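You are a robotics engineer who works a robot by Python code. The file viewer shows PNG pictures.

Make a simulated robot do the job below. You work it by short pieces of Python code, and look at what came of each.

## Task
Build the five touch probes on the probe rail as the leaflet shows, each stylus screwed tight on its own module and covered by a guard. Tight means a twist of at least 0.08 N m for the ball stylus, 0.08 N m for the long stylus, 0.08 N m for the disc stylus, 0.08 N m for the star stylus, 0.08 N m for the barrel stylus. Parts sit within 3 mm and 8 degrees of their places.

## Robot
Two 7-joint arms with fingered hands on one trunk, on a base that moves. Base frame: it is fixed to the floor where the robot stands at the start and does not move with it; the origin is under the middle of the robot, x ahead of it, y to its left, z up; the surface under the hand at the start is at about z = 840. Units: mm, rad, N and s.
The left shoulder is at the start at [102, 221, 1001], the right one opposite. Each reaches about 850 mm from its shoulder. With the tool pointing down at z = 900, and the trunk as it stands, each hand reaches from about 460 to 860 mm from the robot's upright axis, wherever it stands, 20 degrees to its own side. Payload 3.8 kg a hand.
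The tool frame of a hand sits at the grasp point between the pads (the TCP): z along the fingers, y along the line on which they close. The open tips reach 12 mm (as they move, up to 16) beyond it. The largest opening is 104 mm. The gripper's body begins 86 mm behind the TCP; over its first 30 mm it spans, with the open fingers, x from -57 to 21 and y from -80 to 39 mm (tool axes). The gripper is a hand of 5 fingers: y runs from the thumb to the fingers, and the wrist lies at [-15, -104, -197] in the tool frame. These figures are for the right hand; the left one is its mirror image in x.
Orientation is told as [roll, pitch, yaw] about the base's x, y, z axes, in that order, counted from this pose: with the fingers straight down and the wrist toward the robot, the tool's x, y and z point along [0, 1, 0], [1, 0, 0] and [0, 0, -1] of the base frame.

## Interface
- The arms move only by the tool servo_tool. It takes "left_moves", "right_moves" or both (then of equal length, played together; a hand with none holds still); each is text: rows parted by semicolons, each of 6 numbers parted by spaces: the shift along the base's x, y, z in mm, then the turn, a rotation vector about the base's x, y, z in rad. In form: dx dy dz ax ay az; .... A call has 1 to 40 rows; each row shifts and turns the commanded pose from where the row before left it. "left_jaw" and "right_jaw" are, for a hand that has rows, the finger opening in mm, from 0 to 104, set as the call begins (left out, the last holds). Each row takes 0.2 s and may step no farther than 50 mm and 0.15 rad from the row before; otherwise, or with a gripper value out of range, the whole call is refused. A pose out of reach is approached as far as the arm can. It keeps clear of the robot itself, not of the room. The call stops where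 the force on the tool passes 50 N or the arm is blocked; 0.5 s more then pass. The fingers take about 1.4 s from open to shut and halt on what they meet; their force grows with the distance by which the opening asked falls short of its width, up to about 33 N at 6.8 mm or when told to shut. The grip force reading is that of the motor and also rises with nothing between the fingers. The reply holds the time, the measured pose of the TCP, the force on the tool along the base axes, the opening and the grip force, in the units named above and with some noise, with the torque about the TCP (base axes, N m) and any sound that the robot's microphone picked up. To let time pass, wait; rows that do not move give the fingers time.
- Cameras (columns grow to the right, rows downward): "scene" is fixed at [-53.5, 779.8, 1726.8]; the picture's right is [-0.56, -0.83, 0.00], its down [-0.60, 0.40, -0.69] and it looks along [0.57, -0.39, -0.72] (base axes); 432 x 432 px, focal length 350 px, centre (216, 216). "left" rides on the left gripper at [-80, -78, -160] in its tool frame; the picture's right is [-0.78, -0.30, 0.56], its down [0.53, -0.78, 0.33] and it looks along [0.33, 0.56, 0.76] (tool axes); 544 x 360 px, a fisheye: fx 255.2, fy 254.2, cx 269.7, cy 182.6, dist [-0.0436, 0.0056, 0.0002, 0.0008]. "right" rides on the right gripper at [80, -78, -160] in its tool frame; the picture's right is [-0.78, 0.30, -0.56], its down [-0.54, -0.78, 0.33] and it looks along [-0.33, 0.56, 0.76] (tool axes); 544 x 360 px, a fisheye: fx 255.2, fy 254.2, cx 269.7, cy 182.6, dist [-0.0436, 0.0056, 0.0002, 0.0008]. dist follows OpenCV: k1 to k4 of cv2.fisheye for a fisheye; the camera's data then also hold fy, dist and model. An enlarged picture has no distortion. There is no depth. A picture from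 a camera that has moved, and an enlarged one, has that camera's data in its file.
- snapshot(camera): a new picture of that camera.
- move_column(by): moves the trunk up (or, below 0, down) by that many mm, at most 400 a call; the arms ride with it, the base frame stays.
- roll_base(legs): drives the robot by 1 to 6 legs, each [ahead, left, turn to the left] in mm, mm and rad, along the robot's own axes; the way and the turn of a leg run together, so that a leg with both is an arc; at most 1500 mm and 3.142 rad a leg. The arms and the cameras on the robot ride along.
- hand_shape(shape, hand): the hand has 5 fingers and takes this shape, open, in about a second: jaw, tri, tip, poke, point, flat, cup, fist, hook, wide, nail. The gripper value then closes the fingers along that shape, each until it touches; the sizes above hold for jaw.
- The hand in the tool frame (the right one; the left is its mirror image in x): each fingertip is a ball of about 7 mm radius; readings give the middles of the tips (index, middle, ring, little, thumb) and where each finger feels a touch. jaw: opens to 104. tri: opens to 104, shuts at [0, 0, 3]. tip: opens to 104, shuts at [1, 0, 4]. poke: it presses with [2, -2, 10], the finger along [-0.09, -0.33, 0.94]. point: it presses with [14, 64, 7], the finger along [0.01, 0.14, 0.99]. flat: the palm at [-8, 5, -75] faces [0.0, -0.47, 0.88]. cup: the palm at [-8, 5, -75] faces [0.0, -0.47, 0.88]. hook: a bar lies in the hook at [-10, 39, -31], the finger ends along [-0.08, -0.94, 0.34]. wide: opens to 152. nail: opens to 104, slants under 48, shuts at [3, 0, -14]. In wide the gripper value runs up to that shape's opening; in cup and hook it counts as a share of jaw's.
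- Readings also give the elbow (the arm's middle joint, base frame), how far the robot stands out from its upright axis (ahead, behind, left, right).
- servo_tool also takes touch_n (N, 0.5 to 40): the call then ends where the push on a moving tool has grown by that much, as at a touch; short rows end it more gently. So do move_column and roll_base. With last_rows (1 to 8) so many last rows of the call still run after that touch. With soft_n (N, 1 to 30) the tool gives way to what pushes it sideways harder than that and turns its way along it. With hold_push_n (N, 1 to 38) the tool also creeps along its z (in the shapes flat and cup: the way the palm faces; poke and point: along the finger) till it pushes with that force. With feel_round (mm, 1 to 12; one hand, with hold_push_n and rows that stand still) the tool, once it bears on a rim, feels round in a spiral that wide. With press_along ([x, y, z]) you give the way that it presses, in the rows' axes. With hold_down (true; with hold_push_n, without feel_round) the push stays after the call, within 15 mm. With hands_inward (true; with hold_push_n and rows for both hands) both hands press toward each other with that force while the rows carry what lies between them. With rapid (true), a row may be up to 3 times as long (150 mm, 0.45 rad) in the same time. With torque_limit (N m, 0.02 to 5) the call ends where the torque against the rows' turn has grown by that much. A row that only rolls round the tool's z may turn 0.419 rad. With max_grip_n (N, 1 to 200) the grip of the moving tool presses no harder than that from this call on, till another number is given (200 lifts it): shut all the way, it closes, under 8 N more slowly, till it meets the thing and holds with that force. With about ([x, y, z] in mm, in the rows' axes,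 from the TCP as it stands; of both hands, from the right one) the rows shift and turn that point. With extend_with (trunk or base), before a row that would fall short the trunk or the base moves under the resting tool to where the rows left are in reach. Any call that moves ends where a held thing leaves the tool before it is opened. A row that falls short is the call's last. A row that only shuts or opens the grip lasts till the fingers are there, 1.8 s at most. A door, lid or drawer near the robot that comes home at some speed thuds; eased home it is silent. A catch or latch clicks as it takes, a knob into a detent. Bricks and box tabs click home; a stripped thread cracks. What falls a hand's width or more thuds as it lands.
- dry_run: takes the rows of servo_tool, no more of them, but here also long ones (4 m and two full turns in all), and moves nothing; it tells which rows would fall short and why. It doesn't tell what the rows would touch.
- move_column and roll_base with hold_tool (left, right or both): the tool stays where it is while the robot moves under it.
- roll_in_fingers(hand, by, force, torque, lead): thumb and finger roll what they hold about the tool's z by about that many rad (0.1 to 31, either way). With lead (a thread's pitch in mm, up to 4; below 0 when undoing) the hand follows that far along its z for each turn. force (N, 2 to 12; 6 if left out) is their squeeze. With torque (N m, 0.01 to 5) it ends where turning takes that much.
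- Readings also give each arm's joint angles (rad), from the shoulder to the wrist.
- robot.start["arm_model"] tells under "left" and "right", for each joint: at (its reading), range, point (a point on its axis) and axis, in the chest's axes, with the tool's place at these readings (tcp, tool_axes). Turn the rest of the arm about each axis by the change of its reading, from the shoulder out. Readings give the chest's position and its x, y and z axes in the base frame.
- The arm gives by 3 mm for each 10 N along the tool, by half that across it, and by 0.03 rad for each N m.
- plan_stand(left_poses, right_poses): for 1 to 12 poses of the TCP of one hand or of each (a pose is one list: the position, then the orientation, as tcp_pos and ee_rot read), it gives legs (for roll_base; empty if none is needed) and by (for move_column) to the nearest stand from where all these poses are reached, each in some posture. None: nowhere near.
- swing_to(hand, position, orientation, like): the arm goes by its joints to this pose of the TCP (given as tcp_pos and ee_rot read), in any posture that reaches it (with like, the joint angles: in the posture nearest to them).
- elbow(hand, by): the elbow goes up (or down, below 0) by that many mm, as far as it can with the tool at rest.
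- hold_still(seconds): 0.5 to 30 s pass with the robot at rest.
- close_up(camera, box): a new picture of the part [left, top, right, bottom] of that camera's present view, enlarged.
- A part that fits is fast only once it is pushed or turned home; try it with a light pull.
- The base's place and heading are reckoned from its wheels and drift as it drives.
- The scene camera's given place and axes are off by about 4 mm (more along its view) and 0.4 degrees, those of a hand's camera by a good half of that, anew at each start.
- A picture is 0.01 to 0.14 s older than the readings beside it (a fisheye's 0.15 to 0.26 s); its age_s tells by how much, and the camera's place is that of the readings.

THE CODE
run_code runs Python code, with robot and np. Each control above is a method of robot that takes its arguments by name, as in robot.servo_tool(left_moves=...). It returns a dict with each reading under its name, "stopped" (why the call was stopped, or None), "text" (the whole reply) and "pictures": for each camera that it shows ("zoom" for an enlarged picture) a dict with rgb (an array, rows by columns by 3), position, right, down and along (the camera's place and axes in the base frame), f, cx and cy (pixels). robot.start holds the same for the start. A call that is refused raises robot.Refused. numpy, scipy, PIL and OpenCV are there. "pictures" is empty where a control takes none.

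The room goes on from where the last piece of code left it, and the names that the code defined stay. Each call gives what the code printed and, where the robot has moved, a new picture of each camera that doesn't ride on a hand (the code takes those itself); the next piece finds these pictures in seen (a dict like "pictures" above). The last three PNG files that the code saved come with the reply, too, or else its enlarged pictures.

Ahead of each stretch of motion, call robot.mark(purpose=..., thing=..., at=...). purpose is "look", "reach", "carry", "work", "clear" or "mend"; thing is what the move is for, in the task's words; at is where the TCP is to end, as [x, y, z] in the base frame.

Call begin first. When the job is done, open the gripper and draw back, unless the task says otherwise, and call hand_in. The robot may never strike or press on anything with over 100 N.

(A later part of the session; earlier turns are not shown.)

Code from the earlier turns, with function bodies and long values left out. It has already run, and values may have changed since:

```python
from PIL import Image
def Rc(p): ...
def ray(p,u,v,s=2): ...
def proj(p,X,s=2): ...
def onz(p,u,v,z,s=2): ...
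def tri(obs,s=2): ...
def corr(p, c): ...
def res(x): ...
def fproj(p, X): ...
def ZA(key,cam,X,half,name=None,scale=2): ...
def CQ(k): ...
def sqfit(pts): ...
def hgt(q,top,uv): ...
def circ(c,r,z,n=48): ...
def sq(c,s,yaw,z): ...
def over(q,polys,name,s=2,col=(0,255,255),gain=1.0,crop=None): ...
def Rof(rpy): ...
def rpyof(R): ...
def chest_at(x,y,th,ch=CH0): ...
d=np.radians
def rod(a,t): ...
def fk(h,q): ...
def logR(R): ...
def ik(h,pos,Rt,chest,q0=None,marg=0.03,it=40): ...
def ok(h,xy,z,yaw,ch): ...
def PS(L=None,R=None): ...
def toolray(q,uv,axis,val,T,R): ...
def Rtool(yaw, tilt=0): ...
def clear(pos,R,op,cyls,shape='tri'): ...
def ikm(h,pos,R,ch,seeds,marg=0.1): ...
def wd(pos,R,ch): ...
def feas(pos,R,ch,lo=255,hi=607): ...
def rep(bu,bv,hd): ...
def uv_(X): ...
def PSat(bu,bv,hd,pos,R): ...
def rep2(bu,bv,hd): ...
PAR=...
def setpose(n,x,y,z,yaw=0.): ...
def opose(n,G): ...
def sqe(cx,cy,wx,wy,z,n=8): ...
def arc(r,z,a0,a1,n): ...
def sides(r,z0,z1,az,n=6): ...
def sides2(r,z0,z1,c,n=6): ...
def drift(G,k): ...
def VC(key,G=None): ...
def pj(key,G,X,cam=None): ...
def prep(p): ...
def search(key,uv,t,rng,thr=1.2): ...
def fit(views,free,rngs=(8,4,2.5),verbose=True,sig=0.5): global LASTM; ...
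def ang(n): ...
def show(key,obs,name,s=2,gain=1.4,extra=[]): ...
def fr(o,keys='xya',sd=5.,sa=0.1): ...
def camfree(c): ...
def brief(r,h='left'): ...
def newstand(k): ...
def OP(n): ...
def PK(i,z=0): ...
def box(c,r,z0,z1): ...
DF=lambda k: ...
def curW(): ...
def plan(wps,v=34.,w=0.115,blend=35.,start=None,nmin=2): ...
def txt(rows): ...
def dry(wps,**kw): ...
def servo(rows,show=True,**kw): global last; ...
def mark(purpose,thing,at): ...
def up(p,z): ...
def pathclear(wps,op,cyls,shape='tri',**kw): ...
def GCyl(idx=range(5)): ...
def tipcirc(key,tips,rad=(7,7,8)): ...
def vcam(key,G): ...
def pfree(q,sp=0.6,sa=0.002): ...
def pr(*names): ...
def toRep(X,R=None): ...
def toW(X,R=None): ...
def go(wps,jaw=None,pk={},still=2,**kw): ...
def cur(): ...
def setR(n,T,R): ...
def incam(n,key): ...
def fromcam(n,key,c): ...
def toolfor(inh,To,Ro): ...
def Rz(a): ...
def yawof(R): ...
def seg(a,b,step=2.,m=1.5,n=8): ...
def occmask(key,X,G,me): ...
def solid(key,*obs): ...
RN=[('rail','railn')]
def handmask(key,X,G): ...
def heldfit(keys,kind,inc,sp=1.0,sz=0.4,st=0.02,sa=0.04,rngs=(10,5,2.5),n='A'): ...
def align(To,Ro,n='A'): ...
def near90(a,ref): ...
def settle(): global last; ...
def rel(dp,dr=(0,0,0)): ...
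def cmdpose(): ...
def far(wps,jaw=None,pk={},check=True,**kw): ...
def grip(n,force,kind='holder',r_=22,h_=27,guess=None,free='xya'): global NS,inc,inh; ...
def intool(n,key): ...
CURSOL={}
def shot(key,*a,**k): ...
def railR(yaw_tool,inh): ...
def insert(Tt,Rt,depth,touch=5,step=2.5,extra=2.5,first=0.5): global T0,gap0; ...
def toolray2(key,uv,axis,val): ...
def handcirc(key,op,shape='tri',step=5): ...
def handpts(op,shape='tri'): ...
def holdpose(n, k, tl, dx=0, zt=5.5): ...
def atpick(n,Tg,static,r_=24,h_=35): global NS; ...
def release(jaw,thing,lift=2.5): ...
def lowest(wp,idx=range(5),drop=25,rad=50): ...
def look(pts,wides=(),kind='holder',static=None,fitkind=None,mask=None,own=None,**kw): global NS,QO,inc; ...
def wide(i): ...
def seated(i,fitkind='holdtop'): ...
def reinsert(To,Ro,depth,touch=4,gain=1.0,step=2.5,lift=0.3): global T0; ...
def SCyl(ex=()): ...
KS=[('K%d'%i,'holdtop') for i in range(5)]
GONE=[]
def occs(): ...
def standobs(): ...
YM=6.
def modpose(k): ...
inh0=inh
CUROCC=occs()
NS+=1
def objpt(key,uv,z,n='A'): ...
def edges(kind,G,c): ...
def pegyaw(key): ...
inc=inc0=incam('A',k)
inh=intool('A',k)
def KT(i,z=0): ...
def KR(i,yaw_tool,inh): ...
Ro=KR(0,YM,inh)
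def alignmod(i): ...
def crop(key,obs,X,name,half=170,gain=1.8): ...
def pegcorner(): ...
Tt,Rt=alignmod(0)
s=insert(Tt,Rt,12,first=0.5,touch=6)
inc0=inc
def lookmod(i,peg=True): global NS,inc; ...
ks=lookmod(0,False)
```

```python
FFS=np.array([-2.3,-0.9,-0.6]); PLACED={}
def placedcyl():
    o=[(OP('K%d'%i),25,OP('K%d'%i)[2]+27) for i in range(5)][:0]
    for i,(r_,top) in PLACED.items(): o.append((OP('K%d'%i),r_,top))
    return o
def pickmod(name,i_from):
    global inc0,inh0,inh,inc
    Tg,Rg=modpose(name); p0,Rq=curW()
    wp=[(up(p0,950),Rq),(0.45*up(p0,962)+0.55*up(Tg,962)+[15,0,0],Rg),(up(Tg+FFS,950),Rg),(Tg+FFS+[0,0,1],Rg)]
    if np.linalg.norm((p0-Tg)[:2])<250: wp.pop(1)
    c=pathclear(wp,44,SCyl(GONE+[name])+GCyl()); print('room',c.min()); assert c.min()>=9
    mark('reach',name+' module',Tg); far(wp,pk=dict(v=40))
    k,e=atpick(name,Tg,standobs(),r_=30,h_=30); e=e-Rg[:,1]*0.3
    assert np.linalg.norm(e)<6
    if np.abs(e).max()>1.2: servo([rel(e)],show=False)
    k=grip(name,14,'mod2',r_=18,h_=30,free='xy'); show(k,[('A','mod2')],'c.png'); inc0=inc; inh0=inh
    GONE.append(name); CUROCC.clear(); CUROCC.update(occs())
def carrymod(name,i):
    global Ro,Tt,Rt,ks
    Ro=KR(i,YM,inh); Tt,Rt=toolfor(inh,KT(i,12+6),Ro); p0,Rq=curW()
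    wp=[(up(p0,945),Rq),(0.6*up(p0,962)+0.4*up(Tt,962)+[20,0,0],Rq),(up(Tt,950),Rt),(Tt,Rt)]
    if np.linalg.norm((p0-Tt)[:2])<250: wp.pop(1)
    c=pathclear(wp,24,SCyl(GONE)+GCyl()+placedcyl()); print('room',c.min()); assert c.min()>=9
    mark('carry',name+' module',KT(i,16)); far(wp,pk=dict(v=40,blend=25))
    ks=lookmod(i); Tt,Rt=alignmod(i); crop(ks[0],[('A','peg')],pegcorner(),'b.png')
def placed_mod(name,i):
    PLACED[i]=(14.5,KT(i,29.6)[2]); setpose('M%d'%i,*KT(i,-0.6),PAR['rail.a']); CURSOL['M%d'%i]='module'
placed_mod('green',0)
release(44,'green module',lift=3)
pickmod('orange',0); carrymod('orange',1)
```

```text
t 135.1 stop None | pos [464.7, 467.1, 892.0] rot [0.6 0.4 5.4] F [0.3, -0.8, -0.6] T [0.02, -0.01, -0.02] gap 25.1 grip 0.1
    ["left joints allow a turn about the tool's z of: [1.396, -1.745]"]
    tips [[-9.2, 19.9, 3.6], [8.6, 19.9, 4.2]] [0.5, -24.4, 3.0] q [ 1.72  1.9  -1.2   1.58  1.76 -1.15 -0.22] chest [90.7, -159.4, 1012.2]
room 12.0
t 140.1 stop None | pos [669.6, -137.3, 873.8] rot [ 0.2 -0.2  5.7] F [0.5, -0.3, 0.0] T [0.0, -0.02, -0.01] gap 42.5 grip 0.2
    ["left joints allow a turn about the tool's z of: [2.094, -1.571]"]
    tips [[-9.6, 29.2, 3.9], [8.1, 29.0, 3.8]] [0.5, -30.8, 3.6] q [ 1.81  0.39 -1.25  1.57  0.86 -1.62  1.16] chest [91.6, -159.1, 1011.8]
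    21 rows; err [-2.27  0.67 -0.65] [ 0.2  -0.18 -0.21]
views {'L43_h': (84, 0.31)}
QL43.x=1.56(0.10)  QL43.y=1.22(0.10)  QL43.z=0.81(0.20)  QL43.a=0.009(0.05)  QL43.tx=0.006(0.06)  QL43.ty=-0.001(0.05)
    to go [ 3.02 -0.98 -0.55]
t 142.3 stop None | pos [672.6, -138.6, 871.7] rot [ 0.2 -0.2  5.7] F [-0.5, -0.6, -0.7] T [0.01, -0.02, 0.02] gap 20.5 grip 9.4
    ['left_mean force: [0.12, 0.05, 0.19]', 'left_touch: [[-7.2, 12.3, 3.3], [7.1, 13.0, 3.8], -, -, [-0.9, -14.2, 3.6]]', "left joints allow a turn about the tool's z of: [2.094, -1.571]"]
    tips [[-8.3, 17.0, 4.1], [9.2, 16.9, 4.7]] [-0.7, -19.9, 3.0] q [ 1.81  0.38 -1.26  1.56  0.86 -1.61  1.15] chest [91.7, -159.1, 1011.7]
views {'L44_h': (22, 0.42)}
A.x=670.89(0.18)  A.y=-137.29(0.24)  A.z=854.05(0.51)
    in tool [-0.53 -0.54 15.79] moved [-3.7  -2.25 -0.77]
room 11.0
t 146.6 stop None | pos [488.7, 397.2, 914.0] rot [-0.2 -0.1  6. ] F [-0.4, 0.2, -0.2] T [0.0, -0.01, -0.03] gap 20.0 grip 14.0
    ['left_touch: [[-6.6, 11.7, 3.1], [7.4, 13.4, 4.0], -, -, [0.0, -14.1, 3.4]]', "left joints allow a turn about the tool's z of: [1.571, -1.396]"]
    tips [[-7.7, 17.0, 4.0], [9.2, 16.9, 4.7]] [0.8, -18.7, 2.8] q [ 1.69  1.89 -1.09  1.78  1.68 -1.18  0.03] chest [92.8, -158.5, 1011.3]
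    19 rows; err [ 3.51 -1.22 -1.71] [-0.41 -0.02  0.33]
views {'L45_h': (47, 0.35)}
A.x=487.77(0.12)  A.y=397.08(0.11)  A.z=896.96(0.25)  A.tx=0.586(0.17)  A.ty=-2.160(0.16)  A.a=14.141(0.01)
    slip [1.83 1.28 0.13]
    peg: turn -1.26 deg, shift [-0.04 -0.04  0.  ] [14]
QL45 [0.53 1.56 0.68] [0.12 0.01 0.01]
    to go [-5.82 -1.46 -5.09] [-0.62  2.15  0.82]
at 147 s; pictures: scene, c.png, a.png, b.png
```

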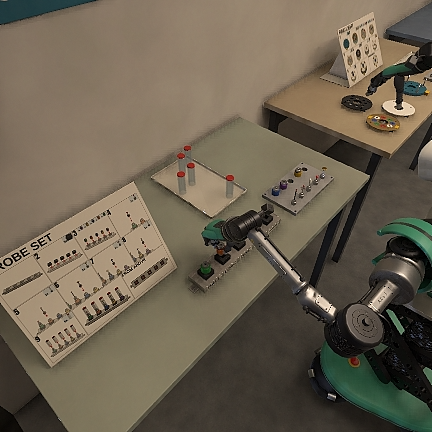

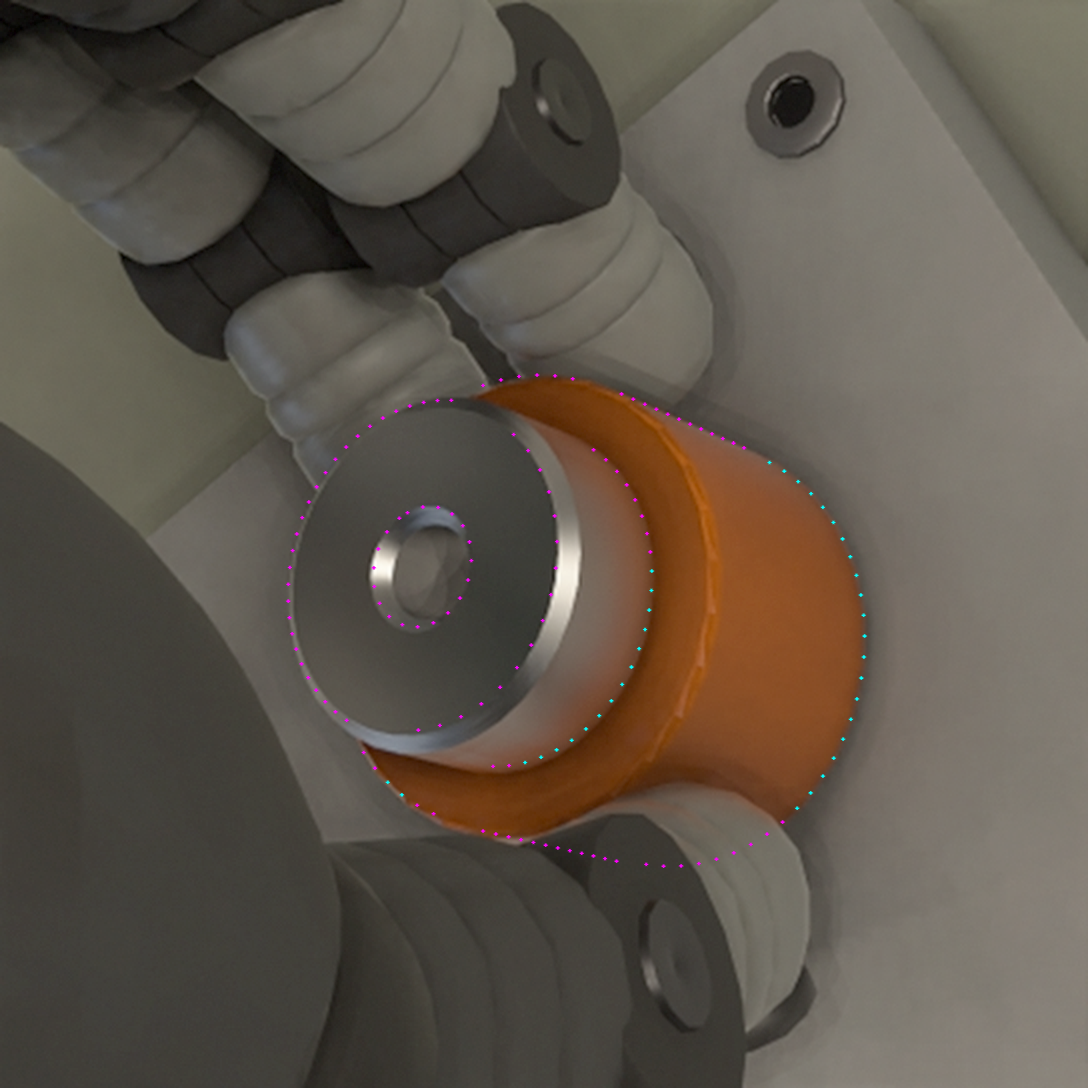

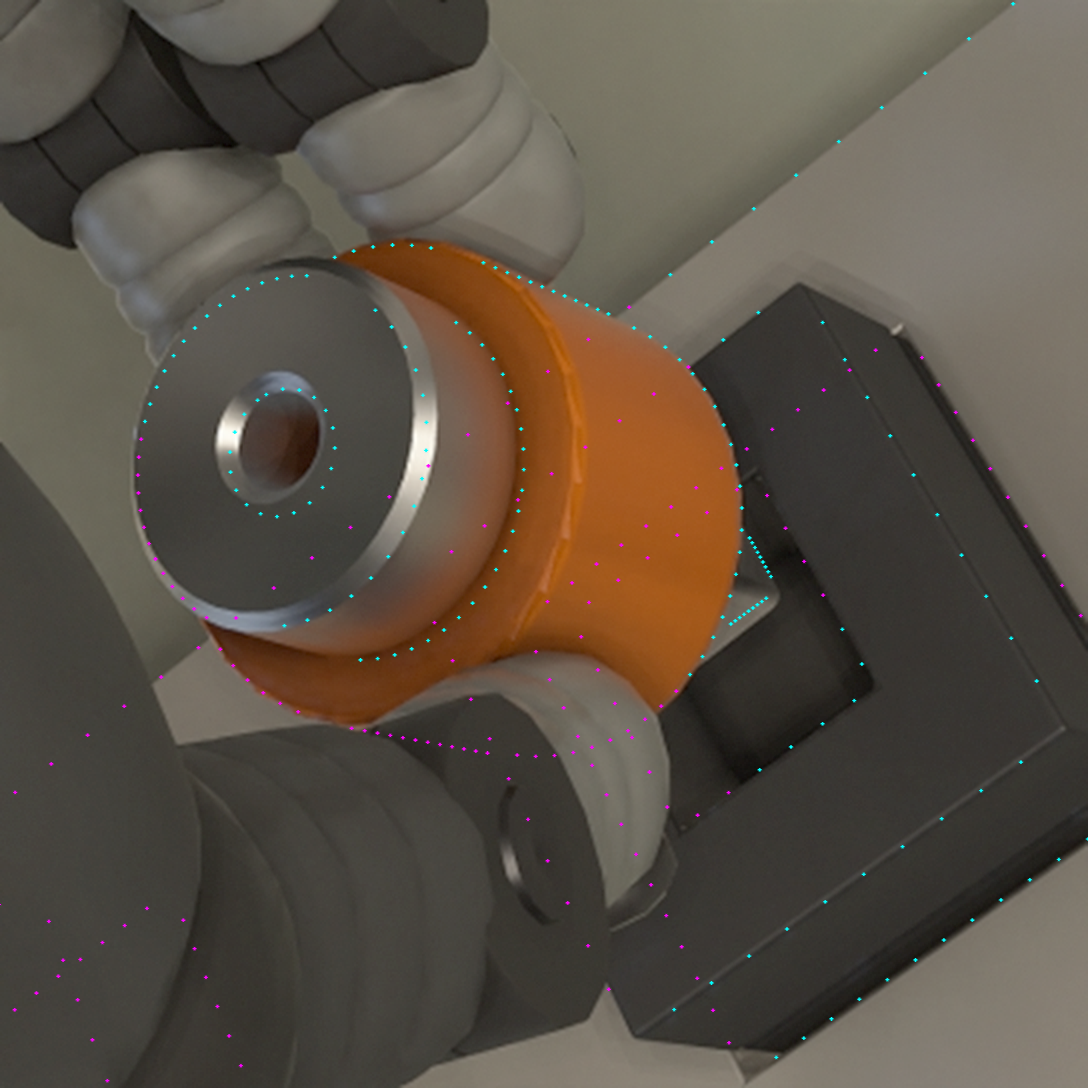

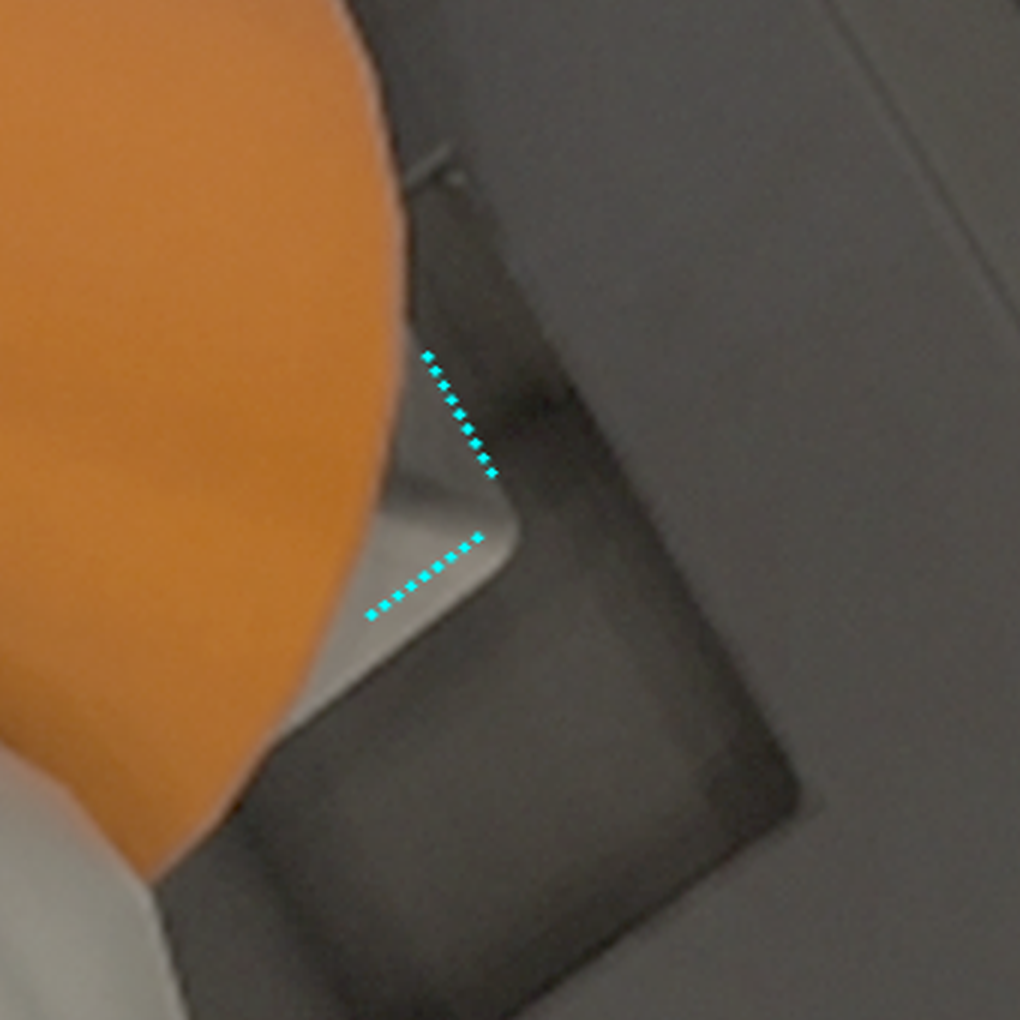

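```python
def lookmod(i,peg=True):
    global inc,NS
    T=KT(i); NS+=1; ks=['L%d_h'%NS,'L%d_w0'%NS,'L%d_w1'%NS]
    shot(ks[0],'left',box(T,18,0,45),pad=2); w_=wide(i); shot(ks[1],'left',w_[0]); shot(ks[2],'left',w_[1])
    heldfit(ks[:1],'mod2',inc0,sp=2,sz=0.3,st=0.05,sa=1e-4,rngs=(24,18,14,10,7,5,3,2))
    if peg: pegyaw(ks[0])
    inc=incam('A',ks[0])
    for k_ in ks: solid(k_,('A','module'))
    F=pfree('QL%d'%NS,1.0,0.001); st_=RN+KS
    F.update({'K%d.x'%i:(None,0.15 if peg else 0.4),'K%d.y'%i:(None,0.15 if peg else 0.4)})
    fit({k_:st_ for k_ in ks},F,rngs=(20,14,8,4,2),verbose=False); pr('QL%d'%NS); fromcam('A',ks[0],inc)
    show(ks[0],st_+[('A','mod2')]+([('A','peg')] if peg else []),'a.png'); return ks
ks=lookmod(1); Tt,Rt=alignmod(1); crop(ks[0],[('A','peg')],pegcorner(),'b.png')
```

```text
views {'L46_h': (84, 0.31)}
A.x=487.56(0.12)  A.y=397.03(0.10)  A.z=896.76(0.21)  A.tx=-0.439(0.12)  A.ty=0.506(0.14)  A.a=14.141(0.01)
    slip [ 1.62  1.23 -0.07]
    peg: turn -1.48 deg, shift [-0.14  0.02  0.  ] [24]
QL46 [0.54 1.56 0.63] [0.12 0.01 0.  ]
    to go [-5.6  -1.39 -4.85] [ 0.44 -0.5   1.03]
at 147 s; pictures: a.png, b.png
```

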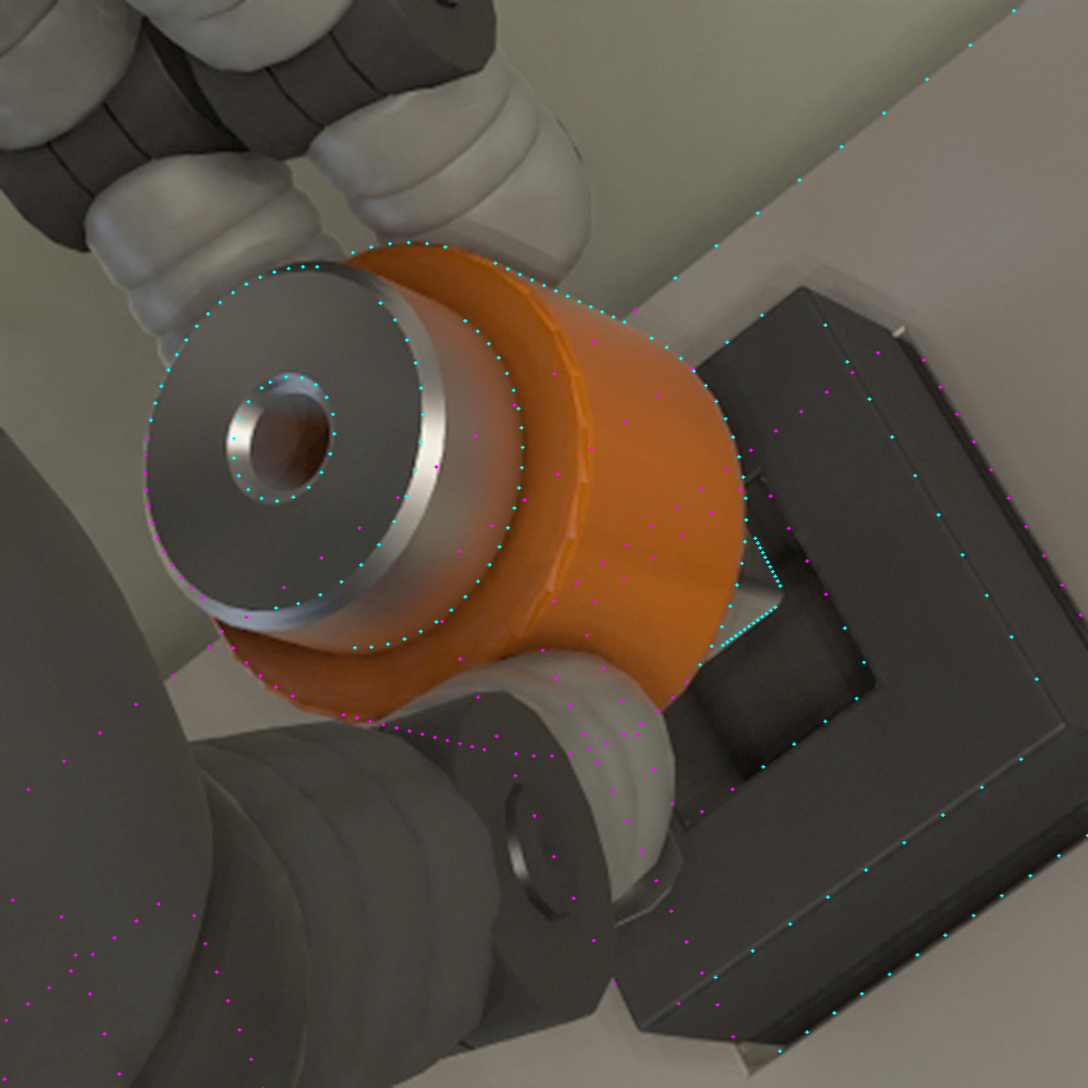

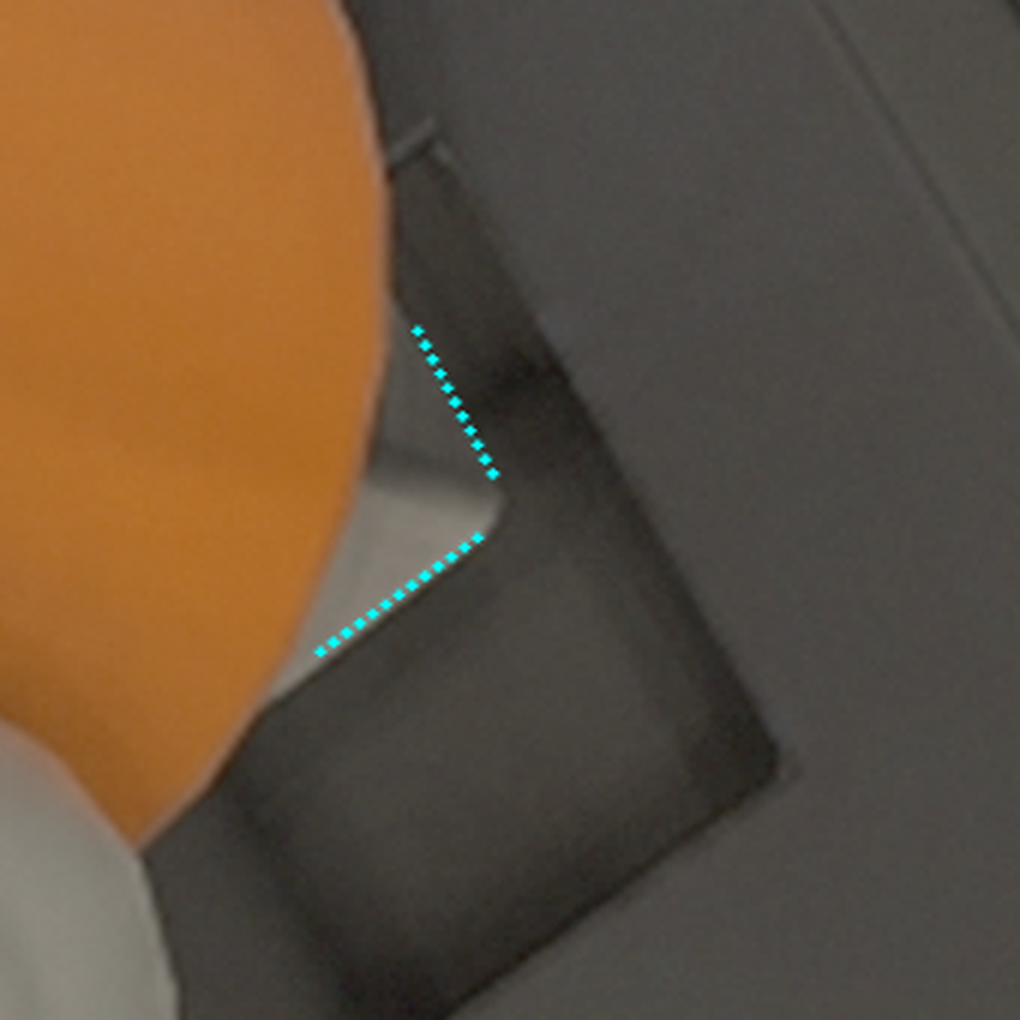

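```python
def finishmod(name,i):
    global Tt,Rt,ks,inc0
    mark('work',name+' module',KT(i,16))
    T0_,R_=curW(); dd=Tt-T0_
    if np.hypot(*dd[:2])>1.5:
        servo([rel([dd[0],dd[1],(dd[2]+3)/2],logR(Rt@R_.T)),rel([0,0,(dd[2]+3)/2])],show=False); settle()
        ks=lookmod(i); Tt,Rt=alignmod(i)
        assert np.hypot(*(Tt-curW()[0])[:2])<3.5
    s=insert(Tt,Rt,12,first=0.3,touch=6)
    if s>=8: servo(np.zeros((4,6)),hold_push_n=10,press_along=[0,0,-1])
    else: settle()
    ks=lookmod(i,peg=s<4); print('seat',(OP('A')-KT(i)).round(2),np.degrees([PAR['A.tx'],PAR['A.ty']]).round(1)); return (OP('A')-KT(i))[2]<0.6
finishmod('orange',1)
```

```text
views {'L47_h': (82, 0.31)}
A.x=479.75(0.11)  A.y=395.46(0.10)  A.z=895.57(0.20)  A.tx=0.339(0.11)  A.ty=0.503(0.15)  A.a=14.998(0.01)
    slip [ 1.4   0.96 -0.09]
    peg: turn -1.40 deg, shift [-0.09  0.09  0.  ] [24]
QL47 [1.72 2.29 0.94] [ 0.09  0.07 -0.01]
    to go [ 1.   -0.55 -3.96] [-0.41 -0.49  0.12]
t 150.6 stop None | pos [480.5, 395.4, 896.5] rot [-0.2 -1.3  6.9] F [1.2, -0.4, 4.6] T [-0.01, 0.03, 0.0] gap 19.0 grip 14.2
    ['left_touch: [[-7.5, 11.9, 4.1], [7.1, 12.5, 4.1], -, -, [0.6, -13.4, 3.0]]', "left joints allow a turn about the tool's z of: [1.571, -1.571]"]
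    tips [[-8.8, 16.6, 3.9], [9.2, 16.9, 4.7]] [-0.8, -19.1, 2.6] q [ 1.68  1.95 -1.15  1.84  1.68 -1.08  0.04] chest [91.5, -160.4, 1010.7]
    in by 12.0 of 12.0
t 151.6 stop None | pos [480.6, 395.8, 895.6] rot [ 0.  -1.5  6.9] F [1.6, -0.4, 9.5] T [0.0, -0.03, -0.04] gap 19.2 grip 13.8
    ['left_mean force: [2.04, -0.07, 7.72]', 'left_touch: [[-7.8, 12.5, 3.4], [7.7, 13.2, 4.2], -, -, [-0.7, -13.7, 3.4]]', "left joints allow a turn about the tool's z of: [1.571, -1.571]"]
    tips [[-8.8, 16.6, 3.9], [9.2, 16.9, 4.7]] [-0.8, -19.1, 2.6] q [ 1.68  1.96 -1.15  1.84  1.68 -1.08  0.04] chest [91.3, -160.7, 1010.7]
views {'L48_h': (62, 0.24)}
A.x=480.64(0.19)  A.y=396.89(0.18)  A.z=879.68(0.24)  A.tx=-0.860(0.21)  A.ty=-0.310(0.23)  A.a=14.899(0.01)
    slip [1.73 0.66 0.18]
QL48 [0.95 0.06 0.66] [0.12 0.04 0.01]
seat [ 0.05 -0.09 -0.2 ] [-0.8 -0.3]
at 152 s; pictures: scene, a.png
```

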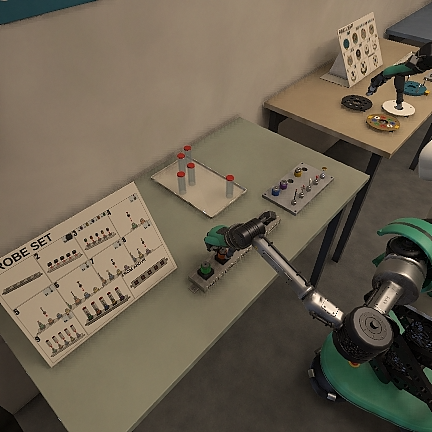

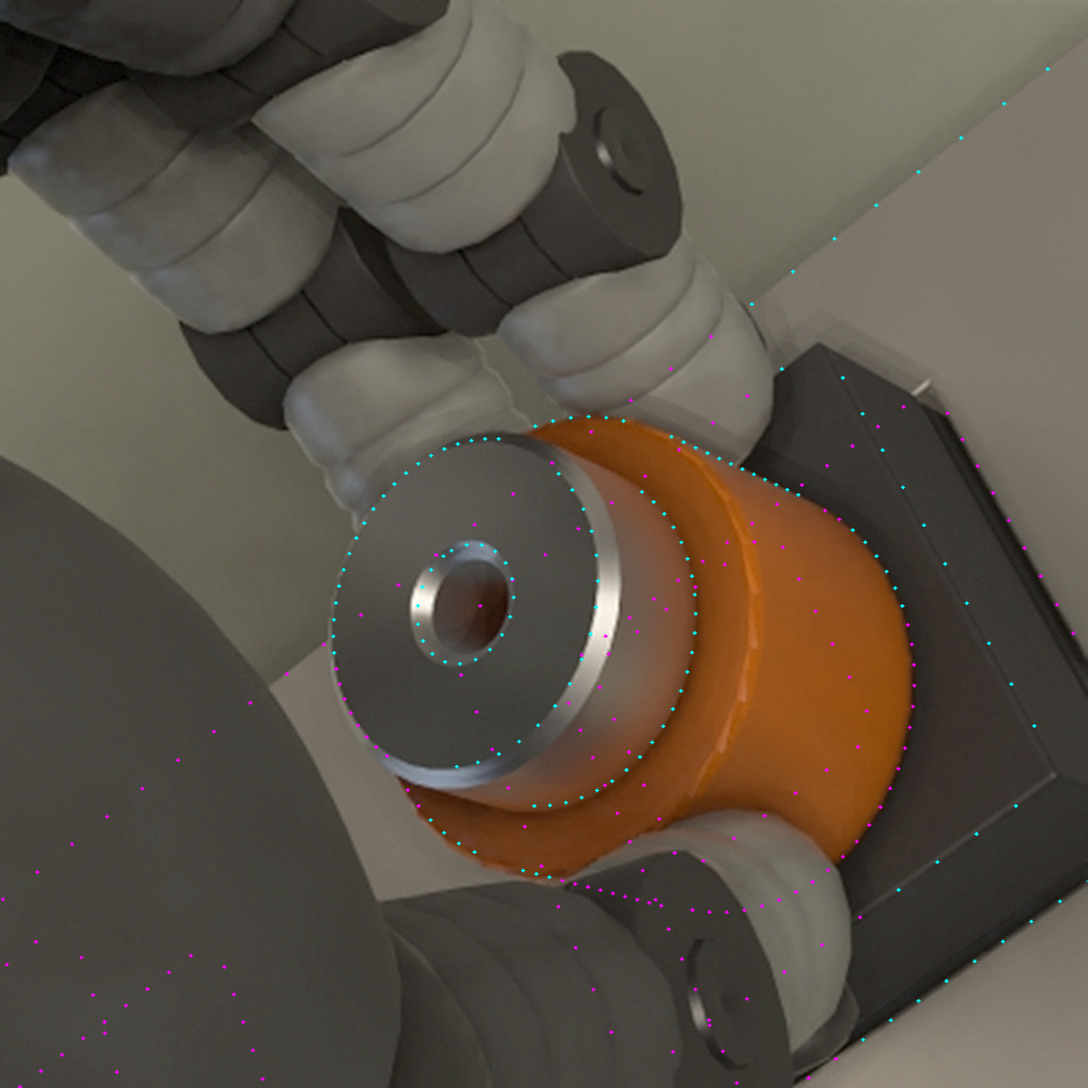

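```python
def pickmod(name,i_from):
    global inc0,inh0,inh,inc
    Tg,Rg=modpose(name); p0,Rq=curW(); ff=np.array([-0.8,-1.2,-0.4])
    wp=[(up(p0,950),Rq),(0.45*up(p0,960)+0.55*up(Tg,960)+[15,0,0],Rg),(up(Tg+ff,948),Rg),(Tg+ff+[0,0,0.5],Rg)]
    if np.linalg.norm((p0-Tg)[:2])<350: wp.pop(1)
    c=pathclear(wp,44,SCyl(GONE+[name])+GCyl()); print('room',c.min()); assert c.min()>=9
    mark('reach',name+' module',Tg); far(wp,pk=dict(v=40))
    k,e=atpick(name,Tg,standobs(),r_=30,h_=30); e=e-Rg[:,1]*0.8
    assert np.linalg.norm(e)<6
    if np.abs(e).max()>1.5: servo([rel(e)],show=False)
    GONE.append(name); CUROCC.clear(); CUROCC.update(occs())
    k=grip(name,14,'mod2',r_=18,h_=30,free='xy'); inc0=inc; inh0=inh
placed_mod('orange',1)
release(44,'orange module',lift=4)
pickmod('blue',1); carrymod('blue',2)
```

```text
t 152.5 stop None | pos [479.4, 395.9, 895.9] rot [-0.2 -1.   6.9] F [0.7, 0.1, -0.1] T [0.01, 0.01, 0.0] gap 25.7 grip 0.0
    ["left joints allow a turn about the tool's z of: [1.571, -1.396]"]
    tips [[-9.9, 20.2, 3.7], [8.7, 20.9, 4.6]] [-0.1, -22.7, 3.3] q [ 1.68  1.96 -1.15  1.84  1.69 -1.08  0.04] chest [92.2, -159.4, 1011.2]
room 20.0
t 156.0 stop None | pos [623.7, 55.5, 870.7] rot [-0.1 -0.1  6. ] F [-0.3, 0.5, 0.3] T [0.0, -0.01, -0.01] gap 43.5 grip 0.1
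    ["left joints allow a turn about the tool's z of: [2.967, -2.443]"]
    tips [[-9.1, 29.1, 4.8], [8.4, 30.9, 3.6]] [-0.6, -30.0, 2.4] q [ 1.65  1.   -1.06  1.97  1.   -1.53  0.96] chest [91.3, -159.7, 1010.8]
    14 rows; err [-3.06  1.28 -0.83] [ 0.08 -0.1   0.4 ]
views {'L49_h': (115, 0.26)}
QL49.x=2.04(0.08)  QL49.y=-0.50(0.07)  QL49.z=0.40(0.15)  QL49.a=-0.036(0.05)  QL49.tx=0.017(0.05)  QL49.ty=-0.017(0.05)
    to go [1.82 0.42 0.33]
t 157.8 stop None | pos [624.0, 55.6, 870.5] rot [-0.1  0.   6. ] F [0.6, 0.1, 1.1] T [-0.01, 0.01, -0.01] gap 20.8 grip 11.9
    ['left_mean force: [0.2, -0.06, 0.14]', 'left_touch: [[-7.0, 11.8, 4.2], [7.5, 12.5, 4.1], -, -, [-0.2, -14.6, 3.4]]', "left joints allow a turn about the tool's z of: [2.967, -2.443]"]
    tips [[-9.5, 16.4, 4.4], [7.9, 17.8, 4.5]] [-0.8, -19.8, 3.2] q [ 1.65  1.   -1.06  1.97  1.   -1.53  0.96] chest [91.6, -159.7, 1010.7]
views {'L50_h': (65, 0.3)}
A.x=623.59(0.11)  A.y=59.05(0.13)  A.z=853.62(0.23)
    in tool [ 0.35  0.23 16.85] moved [-3.46  0.27 -1.19]
room 20.0
t 160.7 stop None | pos [502.5, 323.3, 915.6] rot [-0.1 -0.1  6. ] F [0.1, -0.4, -1.5] T [0.02, -0.02, -0.05] gap 19.0 grip 14.3
    ['left_touch: [[-7.4, 12.2, 4.8], [6.9, 13.1, 3.4], -, -, [0.1, -14.5, 3.4]]', "left joints allow a turn about the tool's z of: [1.745, -1.222]"]
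    tips [[-9.4, 16.3, 5.6], [8.4, 16.9, 3.7]] [-0.1, -19.0, 3.0] q [ 1.59  1.87 -0.97  1.97  1.61 -1.18  0.28] chest [92.8, -159.4, 1009.0]
    12 rows; err [ 0.03 -1.14 -0.4 ] [-0.03  0.03 -0.27]
views {'L51_h': (76, 0.29)}
A.x=501.08(0.11)  A.y=324.50(0.10)  A.z=898.37(0.20)  A.tx=0.037(0.11)  A.ty=0.751(0.15)  A.a=13.517(0.01)
    slip [0.96 0.2  0.22]
    peg: turn -2.95 deg, shift [-0.14  0.03  0.  ] [23]
QL51 [1.37 0.8  0.34] [ 0.11 -0.05 -0.02]
    to go [-2.28  0.22 -6.16] [ 0.04 -0.73  3.11]
at 161 s; pictures: scene, a.png, b.png
```

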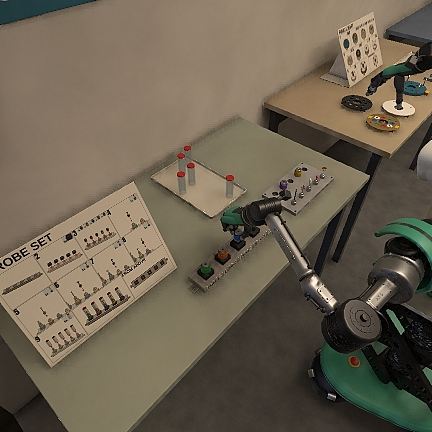

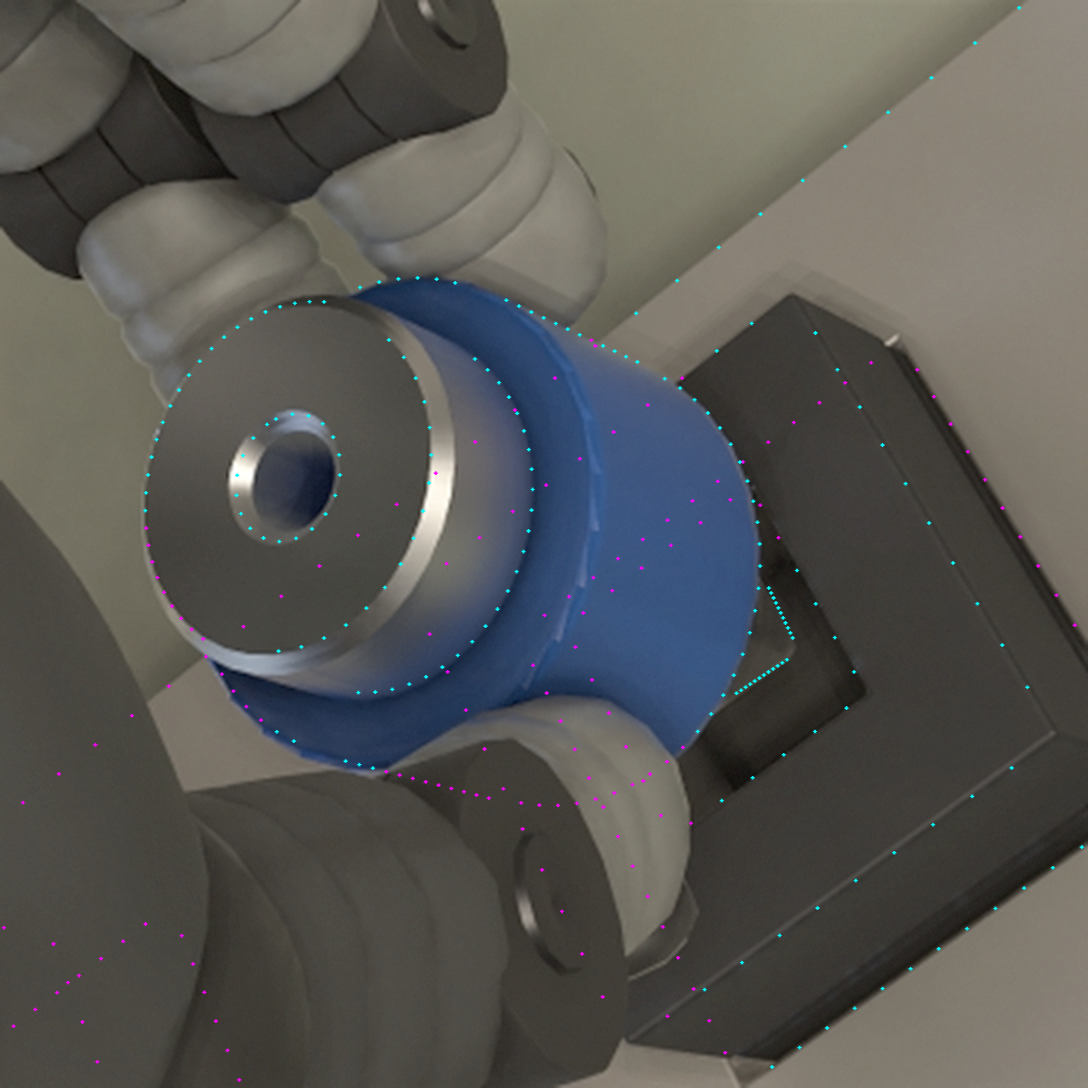

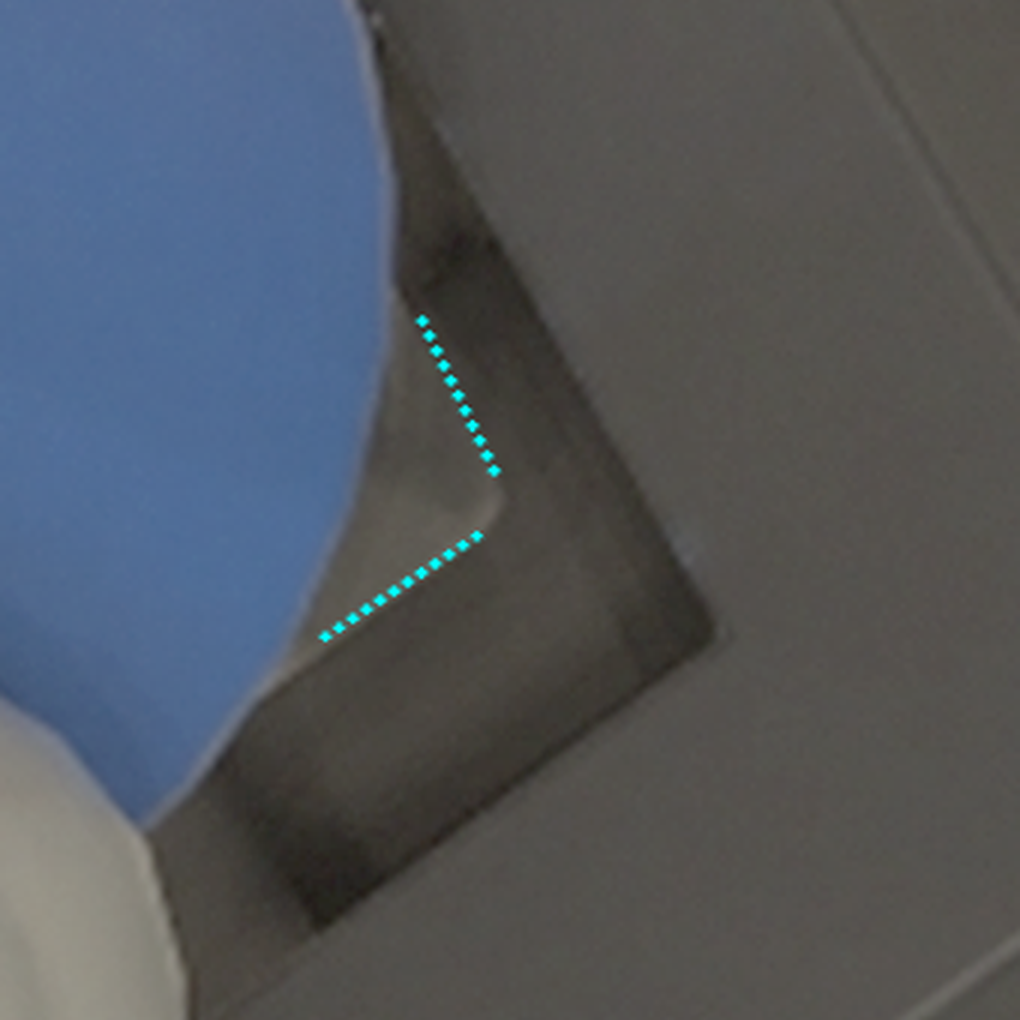

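```python
_pegyaw0=pegyaw
def pegyaw(key): _pegyaw0(key); PAR['A.a']+=d(0.8)
PAR['A.a']+=d(0.8); Tt,Rt=alignmod(2)
ok_=finishmod('blue',2); print(ok_)
```

```text
to go [-2.28  0.22 -6.16] [ 0.03 -0.73  2.31]
views {'L52_h': (75, 0.34)}
A.x=499.81(0.11)  A.y=325.38(0.10)  A.z=894.88(0.19)  A.tx=0.070(0.12)  A.ty=0.277(0.16)  A.a=15.758(0.01)
    slip [0.87 0.31 0.22]
    peg: turn -1.75 deg, shift [-0.09  0.08  0.  ] [24]
QL52 [1.09 0.94 1.38] [ 0.05 -0.02  0.01]
    to go [-0.73 -0.78 -3.71] [-0.05 -0.29 -1.06]
t 164.6 stop None | pos [499.8, 323.3, 897.0] rot [-0.5 -1.3  7.3] F [0.0, -0.5, 5.4] T [-0.04, 0.04, 0.01] gap 19.0 grip 13.9
    ['left_touch: [[-6.5, 12.3, 4.8], [6.4, 13.7, 4.4], -, -, [0.5, -14.1, 3.1]]', "left joints allow a turn about the tool's z of: [1.92, -1.222]"]
    tips [[-9.4, 16.3, 5.6], [8.4, 16.9, 3.7]] [-0.1, -19.0, 3.0] q [ 1.62  1.9  -1.07  2.02  1.57 -1.09  0.32] chest [91.5, -158.7, 1010.4]
    in by 10.8 of 12.0
t 165.6 stop None | pos [500.1, 323.1, 896.5] rot [-0.5 -1.4  7.4] F [-1.2, 0.2, 11.4] T [0.01, 0.05, 0.02] gap 18.9 grip 13.7
    ['left_mean force: [-0.79, 0.59, 7.11]', 'left_touch: [[-7.7, 11.3, 3.9], [6.6, 13.3, 3.2], -, -, [-0.4, -14.0, 2.8]]', "left joints allow a turn about the tool's z of: [1.92, -1.222]"]
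    tips [[-9.4, 16.3, 5.6], [8.4, 16.9, 3.7]] [-0.1, -19.0, 3.0] q [ 1.62  1.91 -1.07  2.02  1.56 -1.09  0.32] chest [90.9, -159.6, 1010.8]
views {'L53_h': (60, 0.36)}
A.x=499.38(0.20)  A.y=324.69(0.20)  A.z=878.13(0.25)  A.tx=-0.513(0.23)  A.ty=-0.433(0.25)  A.a=14.920(0.01)
    slip [1.14 0.81 0.29]
QL53 [1.62 0.74 1.29] [ 0.07 -0.    0.  ]
seat [ 1.    0.04 -1.13] [-0.5 -0.4]
True
at 166 s; pictures: scene, a.png
```

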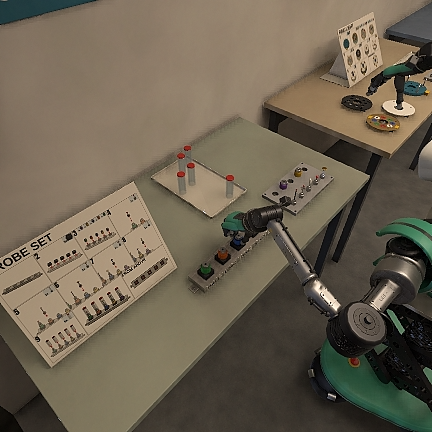

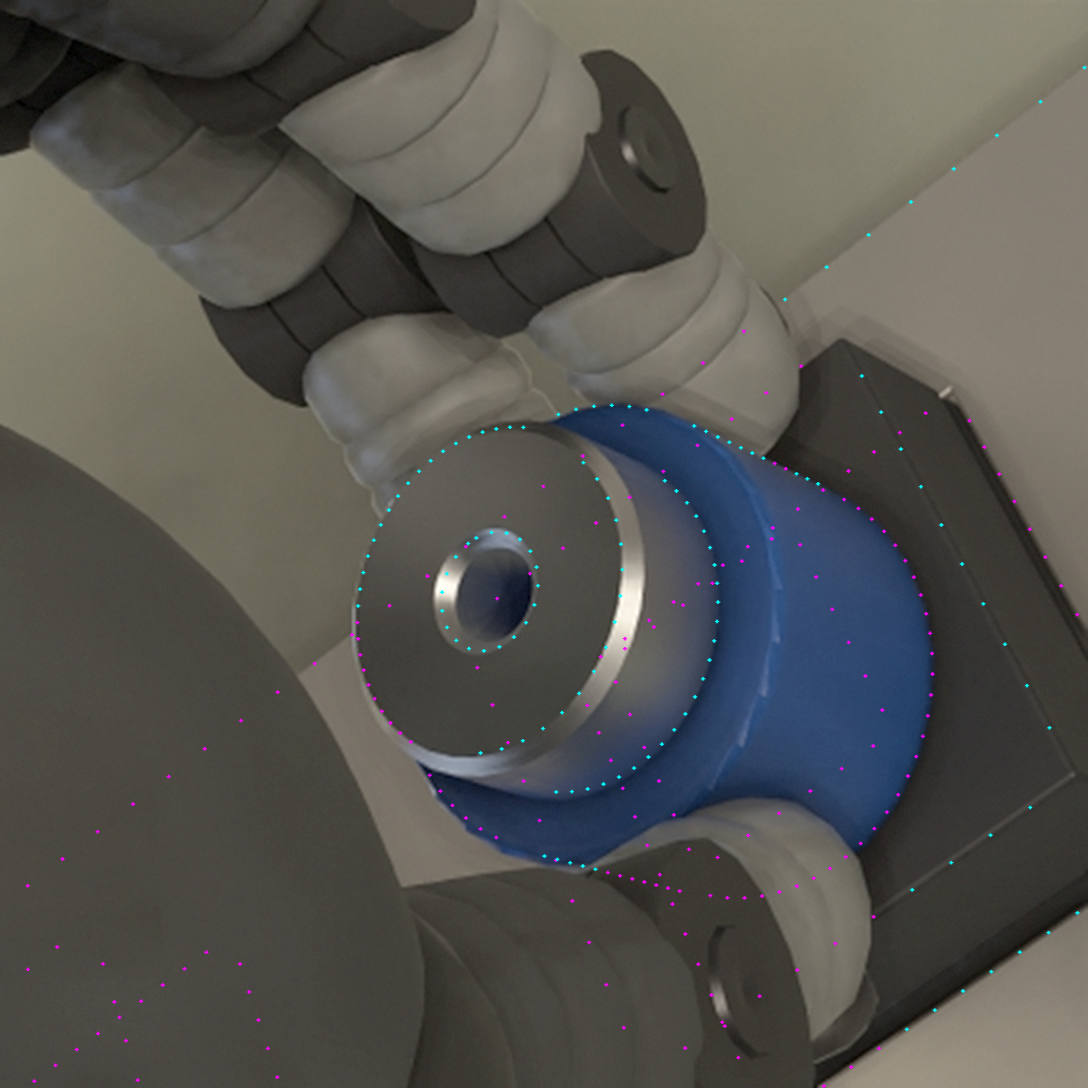

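```python
placed_mod('blue',2)
release(44,'blue module',lift=4)
pickmod('yellow',2); carrymod('yellow',3)
```

```text
t 166.5 stop None | pos [500.2, 323.0, 896.8] rot [-0.6 -1.   7.3] F [-0.1, 0.3, 0.0] T [0.01, 0.01, -0.02] gap 24.7 grip 0.0
    ["left joints allow a turn about the tool's z of: [1.92, -1.222]"]
    tips [[-9.7, 19.0, 5.1], [8.5, 21.6, 4.0]] [1.4, -23.2, 3.1] q [ 1.62  1.9  -1.07  2.02  1.57 -1.1   0.32] chest [92.3, -159.2, 1010.4]
room 24.0
t 170.4 stop None | pos [659.0, -88.3, 872.2] rot [ 0.4 -0.3  5.9] F [-0.2, -0.8, 0.0] T [0.0, 0.02, -0.03] gap 43.8 grip 0.1
    ["left joints allow a turn about the tool's z of: [2.443, -1.745]"]
    tips [[-8.3, 28.7, 4.3], [8.6, 29.6, 4.0]] [0.5, -29.7, 3.0] q [ 1.75  0.53 -1.18  1.71  0.86 -1.65  1.12] chest [93.2, -157.8, 1010.1]
    16 rows; err [-3.43  1.77 -0.62] [ 0.51 -0.06  0.12]
views {'L54_h': (71, 0.32)}
QL54.x=1.37(0.12)  QL54.y=0.04(0.16)  QL54.z=1.79(0.27)  QL54.a=0.010(0.06)  QL54.tx=-0.008(0.06)  QL54.ty=-0.013(0.05)
    to go [ 2.87 -0.6  -1.27]
t 173.0 stop None | pos [660.2, -88.1, 871.1] rot [ 0.4 -0.2  5.9] F [-0.9, -0.4, 0.4] T [-0.01, 0.02, 0.04] gap 21.6 grip 10.1
    ['left_mean force: [-0.05, 0.06, 0.3]', 'left_touch: [[-5.8, 14.2, 3.2], [6.4, 13.7, 3.8], -, -, [-0.7, -12.8, 3.3]]', "left joints allow a turn about the tool's z of: [2.443, -1.745]"]
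    tips [[-7.5, 18.2, 3.9], [8.8, 18.0, 3.8]] [-0.7, -19.2, 3.0] q [ 1.75  0.52 -1.18  1.7   0.86 -1.64  1.11] chest [93.4, -157.8, 1010.0]
views {'L55_h': (78, 0.39)}
A.x=662.49(0.10)  A.y=-88.04(0.11)  A.z=854.59(0.21)
    in tool [-1.21  2.14 15.54] moved [-0.15 -1.41 -0.23]
room 26.0
t 176.3 stop None | pos [514.0, 254.6, 915.6] rot [0.3 0.  6. ] F [-0.1, -0.1, -0.5] T [-0.01, 0.02, 0.0] gap 19.9 grip 14.5
    ['left_touch: [[-7.2, 13.4, 4.1], [7.3, 13.5, 3.5], -, -, [0.8, -13.3, 2.9]]', "left joints allow a turn about the tool's z of: [1.92, -1.047]"]
    tips [[-8.8, 17.8, 4.1], [7.8, 18.1, 3.5]] [-0.1, -17.6, 3.2] q [ 1.62  1.76 -0.96  2.11  1.47 -1.26  0.52] chest [91.2, -158.3, 1012.6]
    14 rows; err [-0.25 -0.58  0.49] [-0.1  -0.   -0.19]
views {'L56_h': (88, 0.24)}
A.x=516.38(0.10)  A.y=253.07(0.09)  A.z=898.73(0.17)  A.tx=-1.750(0.11)  A.ty=0.329(0.15)  A.a=13.812(0.01)
    slip [-0.11 -0.6  -0.3 ]
    peg: turn -0.34 deg, shift [-0.14  0.09  0.  ] [28]
QL56 [ 0.19 -0.    0.21] [ 0.09 -0.02  0.03]
    to go [ 0.14  1.24 -6.4 ] [ 1.76 -0.36 -0.36]
at 177 s; pictures: scene, a.png, b.png
```

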